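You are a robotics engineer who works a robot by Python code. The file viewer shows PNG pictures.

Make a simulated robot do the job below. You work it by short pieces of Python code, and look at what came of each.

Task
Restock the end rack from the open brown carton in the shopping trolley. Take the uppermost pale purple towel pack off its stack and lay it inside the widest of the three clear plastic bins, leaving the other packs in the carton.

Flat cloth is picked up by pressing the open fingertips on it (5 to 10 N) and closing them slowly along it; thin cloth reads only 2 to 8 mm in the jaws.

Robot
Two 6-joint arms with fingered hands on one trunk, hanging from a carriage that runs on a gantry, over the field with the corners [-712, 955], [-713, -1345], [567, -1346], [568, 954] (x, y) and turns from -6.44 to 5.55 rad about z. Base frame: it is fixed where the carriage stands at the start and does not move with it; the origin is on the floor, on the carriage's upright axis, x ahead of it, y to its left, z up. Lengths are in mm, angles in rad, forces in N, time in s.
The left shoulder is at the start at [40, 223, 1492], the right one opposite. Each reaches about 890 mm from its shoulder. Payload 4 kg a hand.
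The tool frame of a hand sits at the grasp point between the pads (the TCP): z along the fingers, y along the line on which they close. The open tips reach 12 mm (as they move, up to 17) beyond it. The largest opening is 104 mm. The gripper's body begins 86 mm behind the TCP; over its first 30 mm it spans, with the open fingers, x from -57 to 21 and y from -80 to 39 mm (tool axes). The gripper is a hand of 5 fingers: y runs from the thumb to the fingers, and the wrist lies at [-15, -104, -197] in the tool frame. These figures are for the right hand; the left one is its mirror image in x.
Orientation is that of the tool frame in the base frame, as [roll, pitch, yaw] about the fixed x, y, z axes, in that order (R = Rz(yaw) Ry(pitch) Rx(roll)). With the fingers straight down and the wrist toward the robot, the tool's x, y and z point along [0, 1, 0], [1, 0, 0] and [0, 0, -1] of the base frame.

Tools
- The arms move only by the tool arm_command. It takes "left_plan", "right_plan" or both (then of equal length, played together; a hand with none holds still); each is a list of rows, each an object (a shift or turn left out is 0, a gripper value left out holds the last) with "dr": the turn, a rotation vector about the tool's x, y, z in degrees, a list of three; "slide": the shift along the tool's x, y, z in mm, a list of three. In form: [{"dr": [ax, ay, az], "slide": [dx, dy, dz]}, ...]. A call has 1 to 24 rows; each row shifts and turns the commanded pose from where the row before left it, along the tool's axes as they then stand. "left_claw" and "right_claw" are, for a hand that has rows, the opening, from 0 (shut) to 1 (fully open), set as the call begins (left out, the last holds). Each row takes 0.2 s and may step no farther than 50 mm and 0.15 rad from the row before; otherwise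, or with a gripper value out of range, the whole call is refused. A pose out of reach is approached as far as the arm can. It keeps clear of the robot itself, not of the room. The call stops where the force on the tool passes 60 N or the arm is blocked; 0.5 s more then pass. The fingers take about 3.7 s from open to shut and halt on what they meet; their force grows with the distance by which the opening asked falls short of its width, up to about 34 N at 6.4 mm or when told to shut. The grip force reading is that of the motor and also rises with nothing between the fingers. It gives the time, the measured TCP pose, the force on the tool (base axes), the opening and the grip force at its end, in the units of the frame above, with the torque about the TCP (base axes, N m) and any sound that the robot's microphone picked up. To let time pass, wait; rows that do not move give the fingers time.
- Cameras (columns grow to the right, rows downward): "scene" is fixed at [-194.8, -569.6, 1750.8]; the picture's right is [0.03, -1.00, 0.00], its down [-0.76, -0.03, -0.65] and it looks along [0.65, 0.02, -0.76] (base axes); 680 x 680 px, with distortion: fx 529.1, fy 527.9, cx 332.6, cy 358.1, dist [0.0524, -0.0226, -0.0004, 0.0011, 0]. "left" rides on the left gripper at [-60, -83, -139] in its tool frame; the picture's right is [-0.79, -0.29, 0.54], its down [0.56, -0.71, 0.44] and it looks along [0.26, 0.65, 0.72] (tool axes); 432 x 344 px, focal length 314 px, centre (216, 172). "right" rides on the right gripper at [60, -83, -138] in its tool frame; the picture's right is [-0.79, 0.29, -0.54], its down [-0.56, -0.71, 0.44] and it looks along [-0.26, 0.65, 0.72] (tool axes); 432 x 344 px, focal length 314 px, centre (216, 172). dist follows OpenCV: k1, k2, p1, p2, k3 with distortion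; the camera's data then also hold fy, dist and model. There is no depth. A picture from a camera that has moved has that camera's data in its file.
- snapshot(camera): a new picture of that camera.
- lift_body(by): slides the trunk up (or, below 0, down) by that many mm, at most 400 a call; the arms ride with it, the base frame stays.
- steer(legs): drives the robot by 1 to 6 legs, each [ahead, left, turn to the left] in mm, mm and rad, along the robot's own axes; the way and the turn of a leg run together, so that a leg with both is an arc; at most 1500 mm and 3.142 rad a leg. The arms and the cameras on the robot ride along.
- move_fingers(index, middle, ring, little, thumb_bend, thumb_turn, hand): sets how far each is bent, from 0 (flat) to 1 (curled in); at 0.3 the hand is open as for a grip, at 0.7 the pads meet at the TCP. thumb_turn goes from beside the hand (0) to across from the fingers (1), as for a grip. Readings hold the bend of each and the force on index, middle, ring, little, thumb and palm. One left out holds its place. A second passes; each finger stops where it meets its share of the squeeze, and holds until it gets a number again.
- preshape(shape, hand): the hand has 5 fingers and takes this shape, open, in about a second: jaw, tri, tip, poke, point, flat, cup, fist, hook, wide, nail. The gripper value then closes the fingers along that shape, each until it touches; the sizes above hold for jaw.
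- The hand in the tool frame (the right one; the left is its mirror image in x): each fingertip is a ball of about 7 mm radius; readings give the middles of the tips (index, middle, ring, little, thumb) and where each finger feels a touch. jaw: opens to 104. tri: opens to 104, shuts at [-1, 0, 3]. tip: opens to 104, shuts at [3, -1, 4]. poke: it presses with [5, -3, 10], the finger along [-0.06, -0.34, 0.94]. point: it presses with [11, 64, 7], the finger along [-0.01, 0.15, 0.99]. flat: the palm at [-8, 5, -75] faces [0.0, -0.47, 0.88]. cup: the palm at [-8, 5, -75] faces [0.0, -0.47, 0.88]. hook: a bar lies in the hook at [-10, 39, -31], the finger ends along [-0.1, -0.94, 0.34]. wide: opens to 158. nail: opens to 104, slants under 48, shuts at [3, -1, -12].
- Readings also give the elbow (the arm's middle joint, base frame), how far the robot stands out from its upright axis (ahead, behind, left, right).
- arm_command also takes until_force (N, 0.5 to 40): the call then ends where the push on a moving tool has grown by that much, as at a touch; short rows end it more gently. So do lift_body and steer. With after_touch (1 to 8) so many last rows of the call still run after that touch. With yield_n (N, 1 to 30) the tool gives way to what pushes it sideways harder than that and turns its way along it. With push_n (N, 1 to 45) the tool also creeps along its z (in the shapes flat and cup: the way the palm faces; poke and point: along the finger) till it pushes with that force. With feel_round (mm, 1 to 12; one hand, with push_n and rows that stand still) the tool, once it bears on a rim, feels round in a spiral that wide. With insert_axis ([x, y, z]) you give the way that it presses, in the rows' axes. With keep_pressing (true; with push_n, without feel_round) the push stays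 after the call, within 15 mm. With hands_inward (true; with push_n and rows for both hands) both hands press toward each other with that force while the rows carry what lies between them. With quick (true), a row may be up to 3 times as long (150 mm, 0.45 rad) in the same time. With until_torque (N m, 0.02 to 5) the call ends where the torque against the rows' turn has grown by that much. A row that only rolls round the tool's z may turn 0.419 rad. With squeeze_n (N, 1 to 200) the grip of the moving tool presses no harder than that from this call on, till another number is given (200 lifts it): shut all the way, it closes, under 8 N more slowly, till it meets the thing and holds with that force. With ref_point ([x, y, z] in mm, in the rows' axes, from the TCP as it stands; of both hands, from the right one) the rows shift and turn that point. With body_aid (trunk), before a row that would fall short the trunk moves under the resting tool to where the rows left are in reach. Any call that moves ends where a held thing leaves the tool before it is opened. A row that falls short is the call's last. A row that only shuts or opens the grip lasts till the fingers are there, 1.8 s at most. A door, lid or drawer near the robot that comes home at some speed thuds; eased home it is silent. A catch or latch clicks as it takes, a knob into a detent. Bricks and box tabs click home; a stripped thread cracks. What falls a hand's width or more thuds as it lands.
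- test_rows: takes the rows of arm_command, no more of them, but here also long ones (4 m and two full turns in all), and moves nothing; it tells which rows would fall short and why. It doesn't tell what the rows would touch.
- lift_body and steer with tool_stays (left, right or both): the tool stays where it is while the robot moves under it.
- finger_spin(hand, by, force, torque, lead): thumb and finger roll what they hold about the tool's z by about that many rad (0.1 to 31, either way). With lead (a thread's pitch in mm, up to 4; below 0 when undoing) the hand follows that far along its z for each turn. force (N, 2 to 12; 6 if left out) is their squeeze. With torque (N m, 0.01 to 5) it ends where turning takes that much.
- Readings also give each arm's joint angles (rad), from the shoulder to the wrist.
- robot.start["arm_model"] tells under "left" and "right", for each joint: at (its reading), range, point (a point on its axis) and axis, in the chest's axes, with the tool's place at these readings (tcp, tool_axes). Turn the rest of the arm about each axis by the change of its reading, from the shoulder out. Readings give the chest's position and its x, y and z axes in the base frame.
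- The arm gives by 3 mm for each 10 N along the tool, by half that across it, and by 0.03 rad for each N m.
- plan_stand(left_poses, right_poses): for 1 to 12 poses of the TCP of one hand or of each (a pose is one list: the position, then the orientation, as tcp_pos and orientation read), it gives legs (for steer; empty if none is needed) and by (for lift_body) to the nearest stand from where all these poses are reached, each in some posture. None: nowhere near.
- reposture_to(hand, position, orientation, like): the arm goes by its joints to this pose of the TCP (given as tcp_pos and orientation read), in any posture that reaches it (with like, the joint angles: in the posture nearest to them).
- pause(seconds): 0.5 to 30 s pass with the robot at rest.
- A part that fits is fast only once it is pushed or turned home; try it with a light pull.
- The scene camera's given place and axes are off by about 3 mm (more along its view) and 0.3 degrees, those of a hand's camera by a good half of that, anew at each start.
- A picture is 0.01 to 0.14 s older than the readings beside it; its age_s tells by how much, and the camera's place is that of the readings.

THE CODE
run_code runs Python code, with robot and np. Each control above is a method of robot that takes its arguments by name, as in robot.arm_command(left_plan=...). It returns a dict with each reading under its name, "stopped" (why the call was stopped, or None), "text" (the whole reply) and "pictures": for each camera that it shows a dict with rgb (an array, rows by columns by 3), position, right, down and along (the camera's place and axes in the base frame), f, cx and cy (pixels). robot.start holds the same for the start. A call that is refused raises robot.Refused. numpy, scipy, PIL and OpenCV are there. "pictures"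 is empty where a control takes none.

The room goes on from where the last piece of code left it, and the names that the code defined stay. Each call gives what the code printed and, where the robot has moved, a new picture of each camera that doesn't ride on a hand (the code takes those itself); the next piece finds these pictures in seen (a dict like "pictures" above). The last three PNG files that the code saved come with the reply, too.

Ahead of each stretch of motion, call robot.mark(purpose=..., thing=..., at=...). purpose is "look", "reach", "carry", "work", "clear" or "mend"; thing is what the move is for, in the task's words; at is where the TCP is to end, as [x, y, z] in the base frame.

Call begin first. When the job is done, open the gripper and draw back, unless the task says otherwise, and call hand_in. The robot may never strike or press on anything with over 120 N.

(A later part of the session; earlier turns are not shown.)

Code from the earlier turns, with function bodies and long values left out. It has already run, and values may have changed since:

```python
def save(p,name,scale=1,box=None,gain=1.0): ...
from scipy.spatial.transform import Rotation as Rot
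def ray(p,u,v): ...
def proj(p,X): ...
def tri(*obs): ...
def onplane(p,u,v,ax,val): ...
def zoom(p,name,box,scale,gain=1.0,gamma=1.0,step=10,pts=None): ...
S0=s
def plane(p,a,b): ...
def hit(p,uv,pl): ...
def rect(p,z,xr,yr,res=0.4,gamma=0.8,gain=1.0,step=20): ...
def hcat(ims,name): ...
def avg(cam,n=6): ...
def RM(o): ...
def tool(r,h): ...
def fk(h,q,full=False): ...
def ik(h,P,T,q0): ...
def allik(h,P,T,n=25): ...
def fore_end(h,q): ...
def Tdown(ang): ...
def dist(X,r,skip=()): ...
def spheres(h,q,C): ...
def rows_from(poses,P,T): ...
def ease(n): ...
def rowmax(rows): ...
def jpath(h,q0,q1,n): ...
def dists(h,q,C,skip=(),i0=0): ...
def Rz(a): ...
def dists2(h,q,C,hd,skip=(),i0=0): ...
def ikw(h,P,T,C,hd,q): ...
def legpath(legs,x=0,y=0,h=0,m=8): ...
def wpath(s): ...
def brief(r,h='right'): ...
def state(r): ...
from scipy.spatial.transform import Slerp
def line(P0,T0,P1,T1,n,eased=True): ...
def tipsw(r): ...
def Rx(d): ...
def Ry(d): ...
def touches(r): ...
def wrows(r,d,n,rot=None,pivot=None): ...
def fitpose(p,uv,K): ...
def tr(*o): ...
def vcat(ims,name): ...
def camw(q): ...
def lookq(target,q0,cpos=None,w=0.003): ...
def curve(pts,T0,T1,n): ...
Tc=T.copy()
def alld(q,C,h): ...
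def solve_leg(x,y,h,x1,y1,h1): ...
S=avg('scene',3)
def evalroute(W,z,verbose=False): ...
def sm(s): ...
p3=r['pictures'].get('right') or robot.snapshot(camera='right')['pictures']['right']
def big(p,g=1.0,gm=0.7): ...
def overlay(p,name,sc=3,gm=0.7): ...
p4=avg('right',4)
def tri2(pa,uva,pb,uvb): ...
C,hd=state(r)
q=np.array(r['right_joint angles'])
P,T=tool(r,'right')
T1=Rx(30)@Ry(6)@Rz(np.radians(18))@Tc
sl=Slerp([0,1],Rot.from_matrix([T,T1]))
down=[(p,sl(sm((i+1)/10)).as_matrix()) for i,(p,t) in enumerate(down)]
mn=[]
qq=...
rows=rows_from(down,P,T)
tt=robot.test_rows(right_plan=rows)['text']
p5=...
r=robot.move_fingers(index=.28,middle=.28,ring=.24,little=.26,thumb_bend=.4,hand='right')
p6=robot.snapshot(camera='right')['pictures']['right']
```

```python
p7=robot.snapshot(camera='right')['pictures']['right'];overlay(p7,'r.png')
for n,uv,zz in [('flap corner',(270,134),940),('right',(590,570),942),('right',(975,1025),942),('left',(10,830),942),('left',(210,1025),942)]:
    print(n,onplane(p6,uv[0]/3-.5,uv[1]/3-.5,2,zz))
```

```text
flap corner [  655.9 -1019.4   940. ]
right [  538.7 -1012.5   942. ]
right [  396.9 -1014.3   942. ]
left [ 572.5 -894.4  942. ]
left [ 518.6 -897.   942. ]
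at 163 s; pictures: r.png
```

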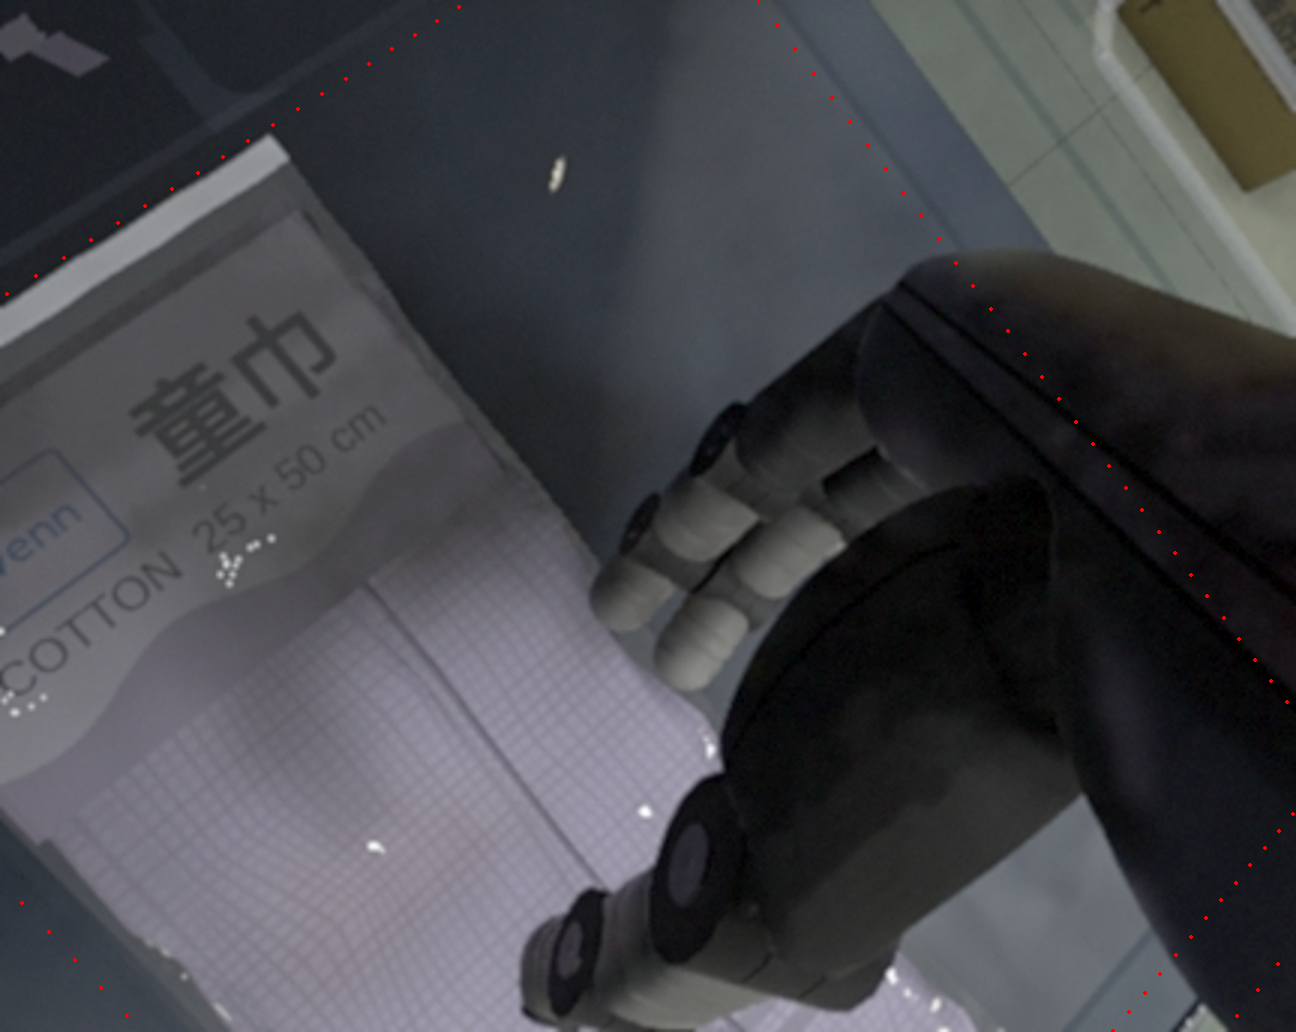

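```python
C,hd=state(r);q=np.array(r['right_joint angles']);P,T=tool(r,'right')
T2=Rx(20)@Ry(0)@Rz(np.radians(18))@Tc
out=curve([P,(500,-997,1022),(450,-1000,1040),(340,-1000,1042),(225,-995,1044)],T,T2,16)
sl=Slerp([0,1],Rot.from_matrix([T,T2]))
out=[(p,sl(sm((i+1)/7)).as_matrix()) for i,(p,t) in enumerate(out)]
qq=q.copy();mn=[]
for p,t in out:
    qq,e=ikw('right',p,t,C,hd,qq);mn.append(dists2('right',qq,C,hd,skip=('binshelf',)));print(p.round(),round(e,1),mn[-1])
rows=rows_from(out,P,T);tt=robot.test_rows(right_plan=rows)['text'];print(rowmax(rows),tt)
if tt.startswith('every') and min(m[0] for m in mn)>=18:
    robot.mark(purpose='clear',thing='uppermost pale purple towel pack',at=[225,-995,1044])
    r=robot.arm_command(right_plan=rows,right_claw=0.66);brief(r)
    p8=avg('right',3);overlay(p8,'r.png')
```

```text
[ 516. -995.  992.] 0.0 (47, 'b3L', 3)
[ 510. -996. 1007.] 0.0 (47, 'b3L', 3)
[ 498. -997. 1023.] 0.0 (35, 'top', 8)
[ 478. -999. 1034.] 0.0 (26, 'top', 8)
[  454. -1000.  1040.] 0.0 (22, 'top', 8)
[  432. -1000.  1041.] 0.0 (23, 'top', 8)
[  409. -1000.  1041.] 0.0 (23, 'top', 8)
[  386. -1000.  1041.] 0.0 (24, 'top', 8)
[  363. -1000.  1042.] 0.0 (29, 'b3F', 1)
[  340. -1000.  1042.] 0.0 (30, 'b3F', 0)
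[  317. -1000.  1042.] 0.0 (36, 'b3F', 0)
[ 294. -999. 1043.] 0.0 (51, 'b3F', 0)
[ 271. -998. 1043.] 0.0 (70, 'b3F', 0)
[ 248. -996. 1044.] 0.0 (90, 'b3F', 0)
[ 233. -996. 1044.] 0.0 (105, 'b3F', 0)
[ 225. -995. 1044.] 0.0 (112, 'b3F', 0)
(np.float64(24.815675369468572), np.float64(0.04359029142128265)) every row is in reach
right fingertips at the last pose, as now bent (base frame): [[241.0, -1012.0, 1031.0], [223.0, -1014.0, 1029.0], [215.0, -1065.0, 1020.0], [189.0, -1061.0, 1034.0], [206.0, -956.0, 1054.0]]
t 167.1 stopped None
  tcp_pos [224.6, -995.9, 1043.9]
  orientation [-2.811, -0.158, 0.272]
  force [-0.2, -0.2, -0.7]
  ft_torque [0.0, 0.0, 0.01]
  grip_width 99.0
  gripper_force 0.0
  bend [0.31, 0.3, 0.29, 0.3, 0.35, 0.98]
  finger forces [0.0, 0.1, 0.0, 0.0, 0.0, 0.1]
  fingertips [[10.7, 57.5, 3.6], [-9.5, 60.0, 2.8], [-30.5, 60.0, 0.8], [-55.4, 55.0, -17.8], [-0.3, -58.3, 1.7]]
  joint angles [-0.335, 0.239, 0.0, 2.11, 0.009, -1.487, 1.148]
  base [3.2, -576.9, -0.289] chest [2.4, -577.8, 1542.3]
at 167 s; pictures: scene, r.png
```

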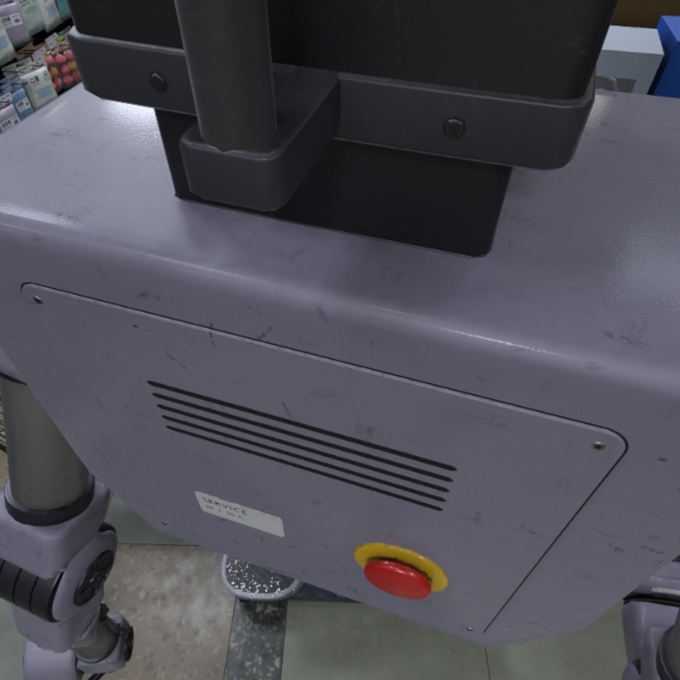

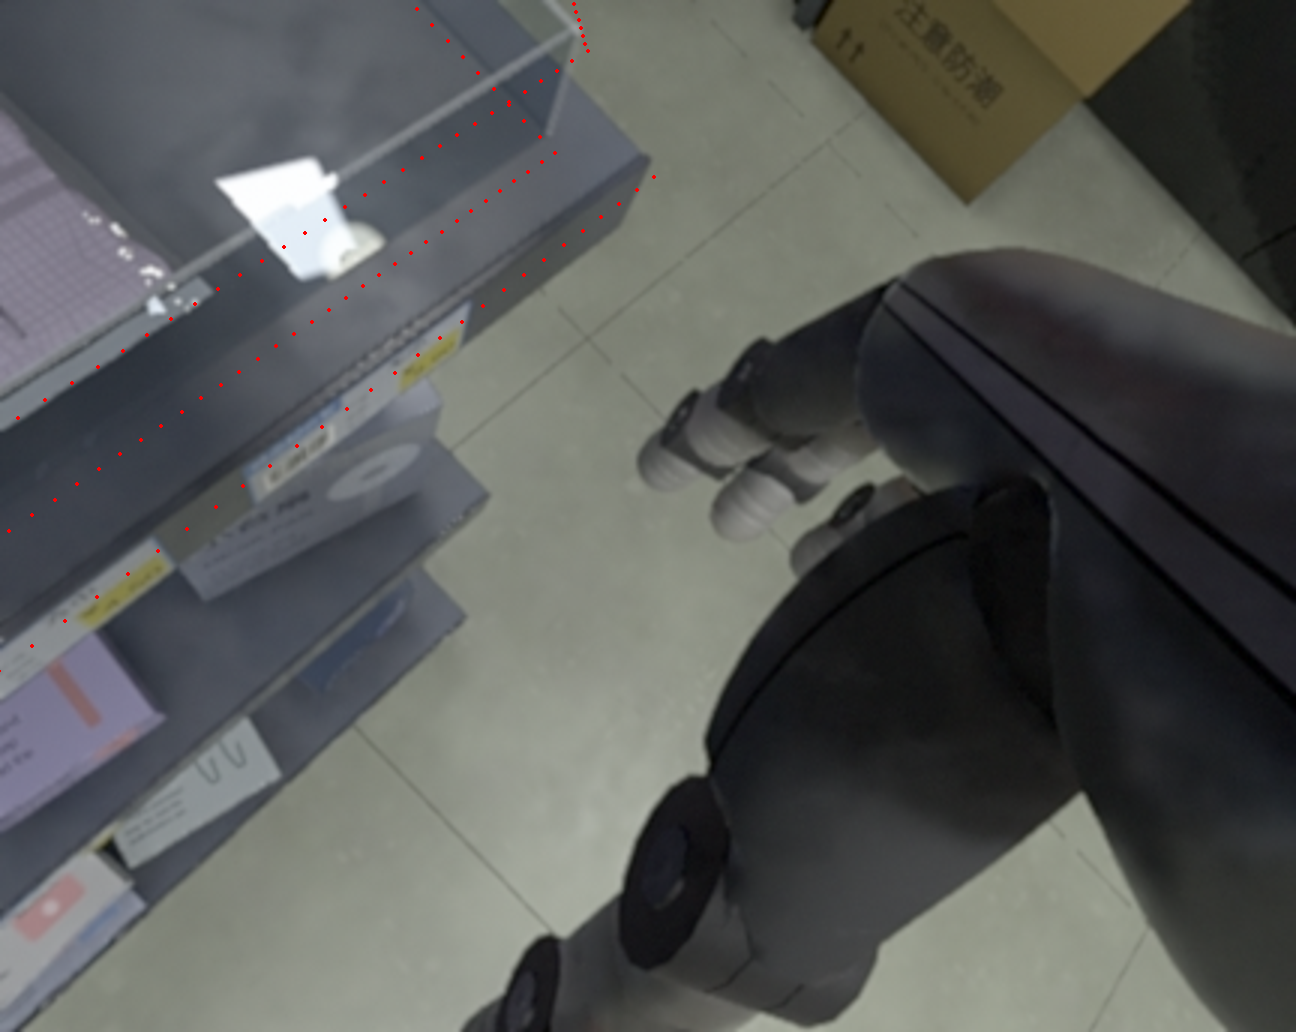

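```python
for n,uv,zz in [('near flap corner',(212,292),938),('near flap',(0,425),938),('right edge',(5,98),942),('lip',(575,32),983),('lip',(200,260),983),('front right foot',(550,135),934),('glare',(290,215),935)]:
    print(n,onplane(p8,uv[0]/3-.5,uv[1]/3-.5,2,zz))
print('glare p4',onplane(p4,620/3,1000/3,2,935))
g=onplane(p8,290/3,215/3,2,935);print(proj(p6,g)*3,proj(p4,g)*3,proj(p3,g)*2)
zoom(p8,'r.png',(0,0,220,160),6,gain=1.4,gamma=.85)
zoom(S,'s.png',(0,320,220,460),6,gain=1.2)
zoom(S0 if 'rgb' in S0 else S0['scene'],'s0.png',(0,320,220,460),6,gain=1.2)
```

```text
near flap corner [  383.3 -1018.8   938. ]
near flap [ 384.1 -953.   938. ]
right edge [  461.  -1013.6   942. ]
lip [  368.  -1142.6   983. ]
lip [  369.5 -1011.1   983. ]
front right foot [  367.2 -1144.7   934. ]
glare [  391.9 -1054.    935. ]
glare p4 [  430.4 -1002.9   935. ]
[[1074.03266664  910.06812989]] [[759.91916439 892.79129147]] [[ 30.45704538 415.00475109]]
at 167 s; pictures: r.png, s.png, s0.png
```

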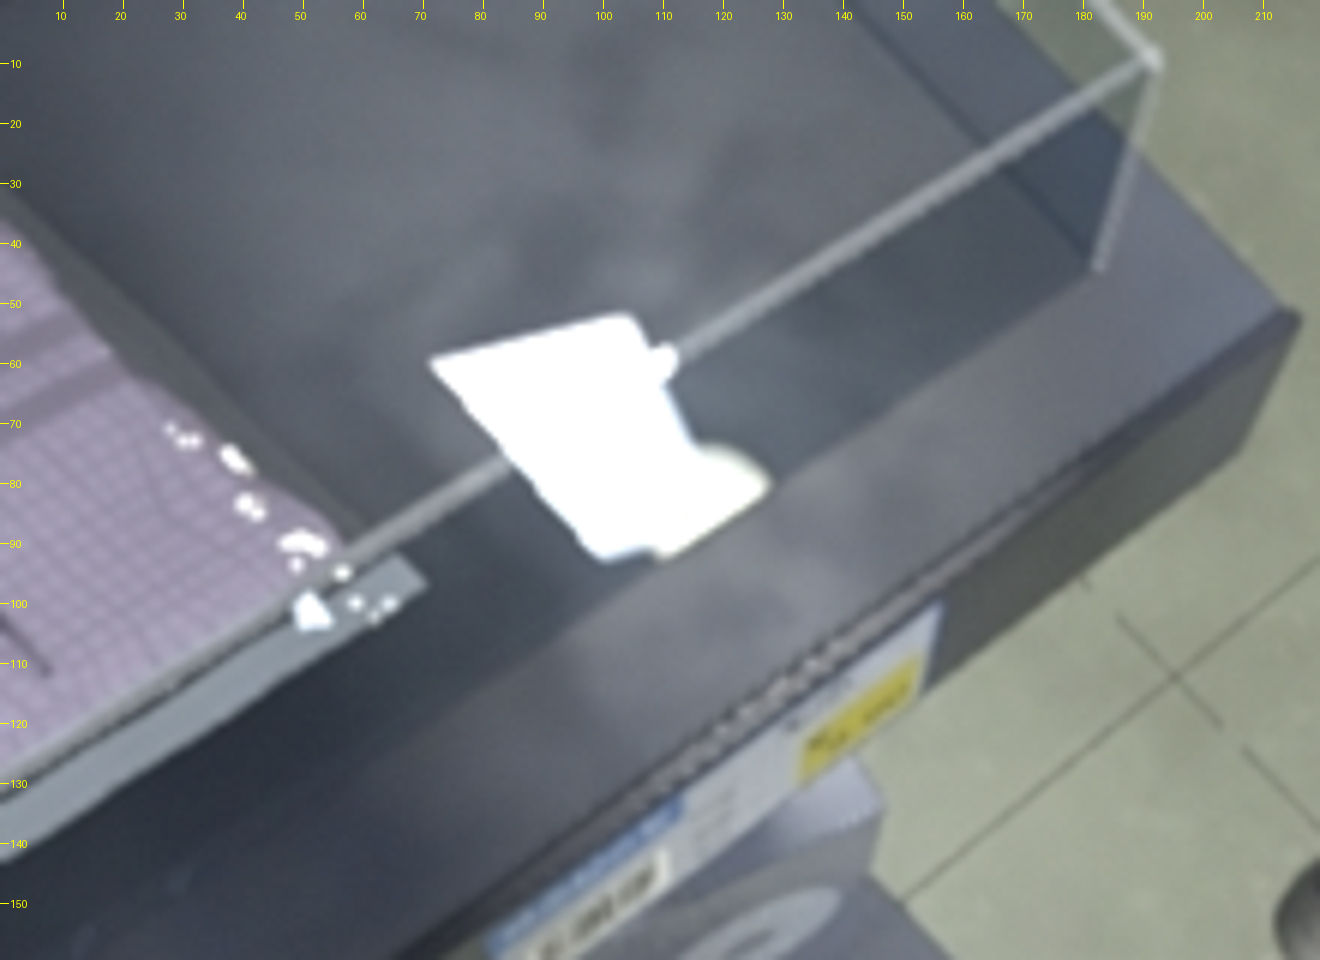

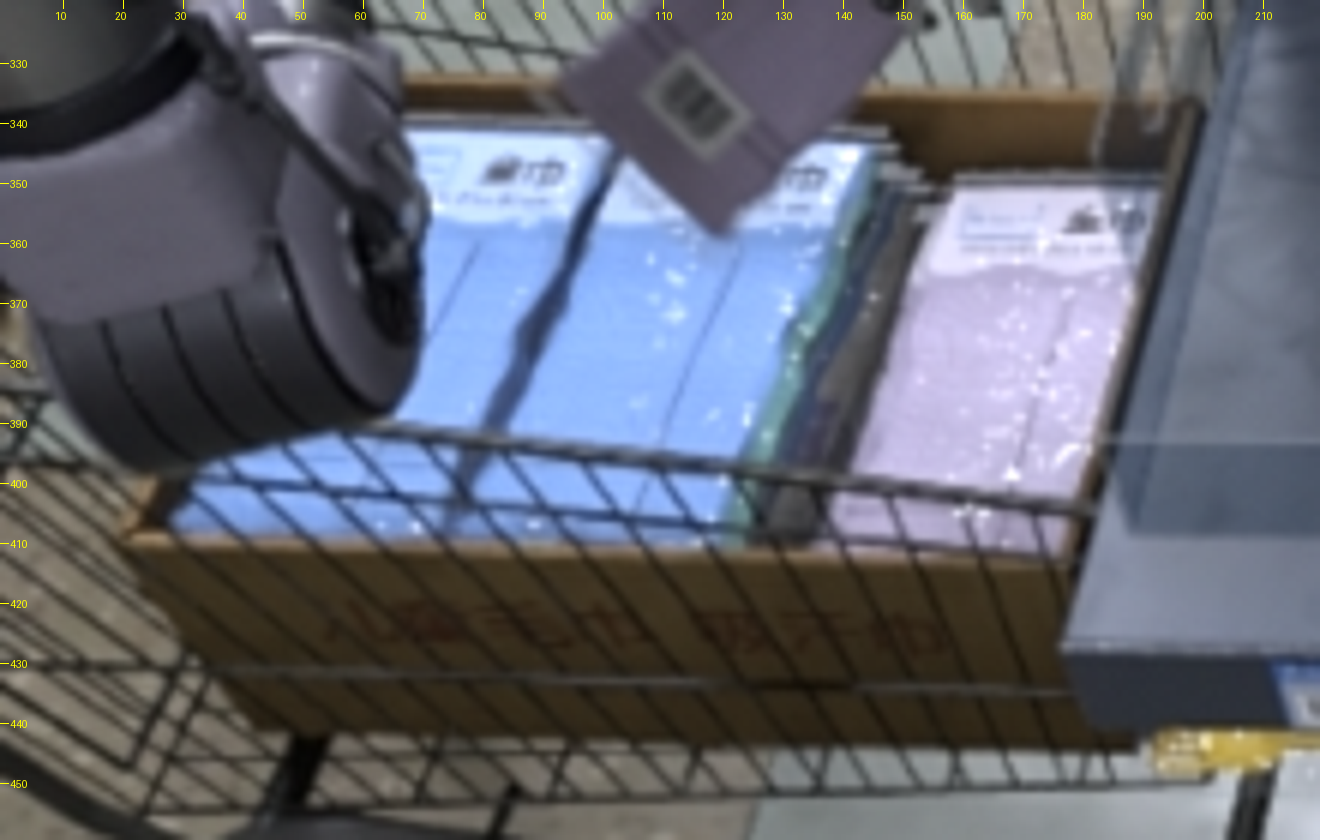

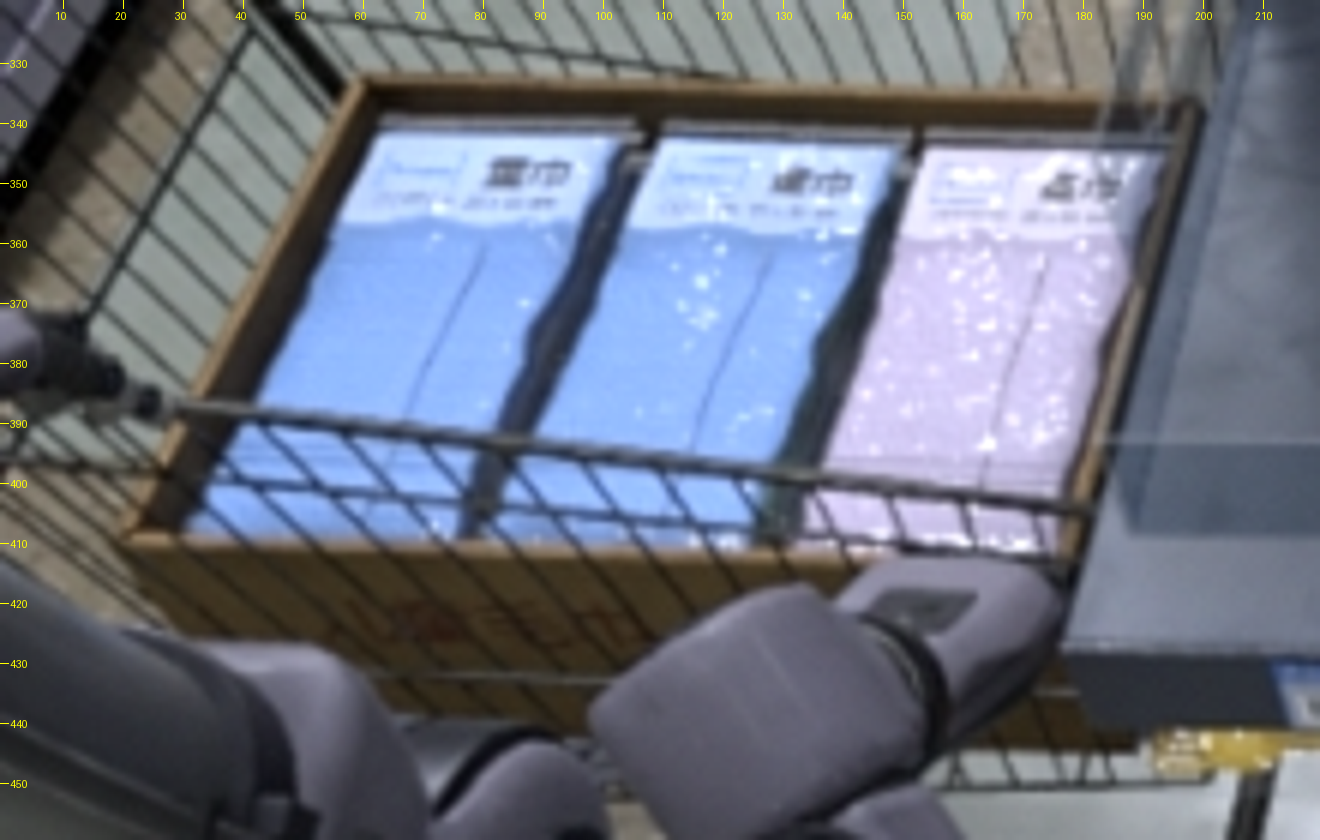

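Request:
hand_in()

```text
Handed in.
```

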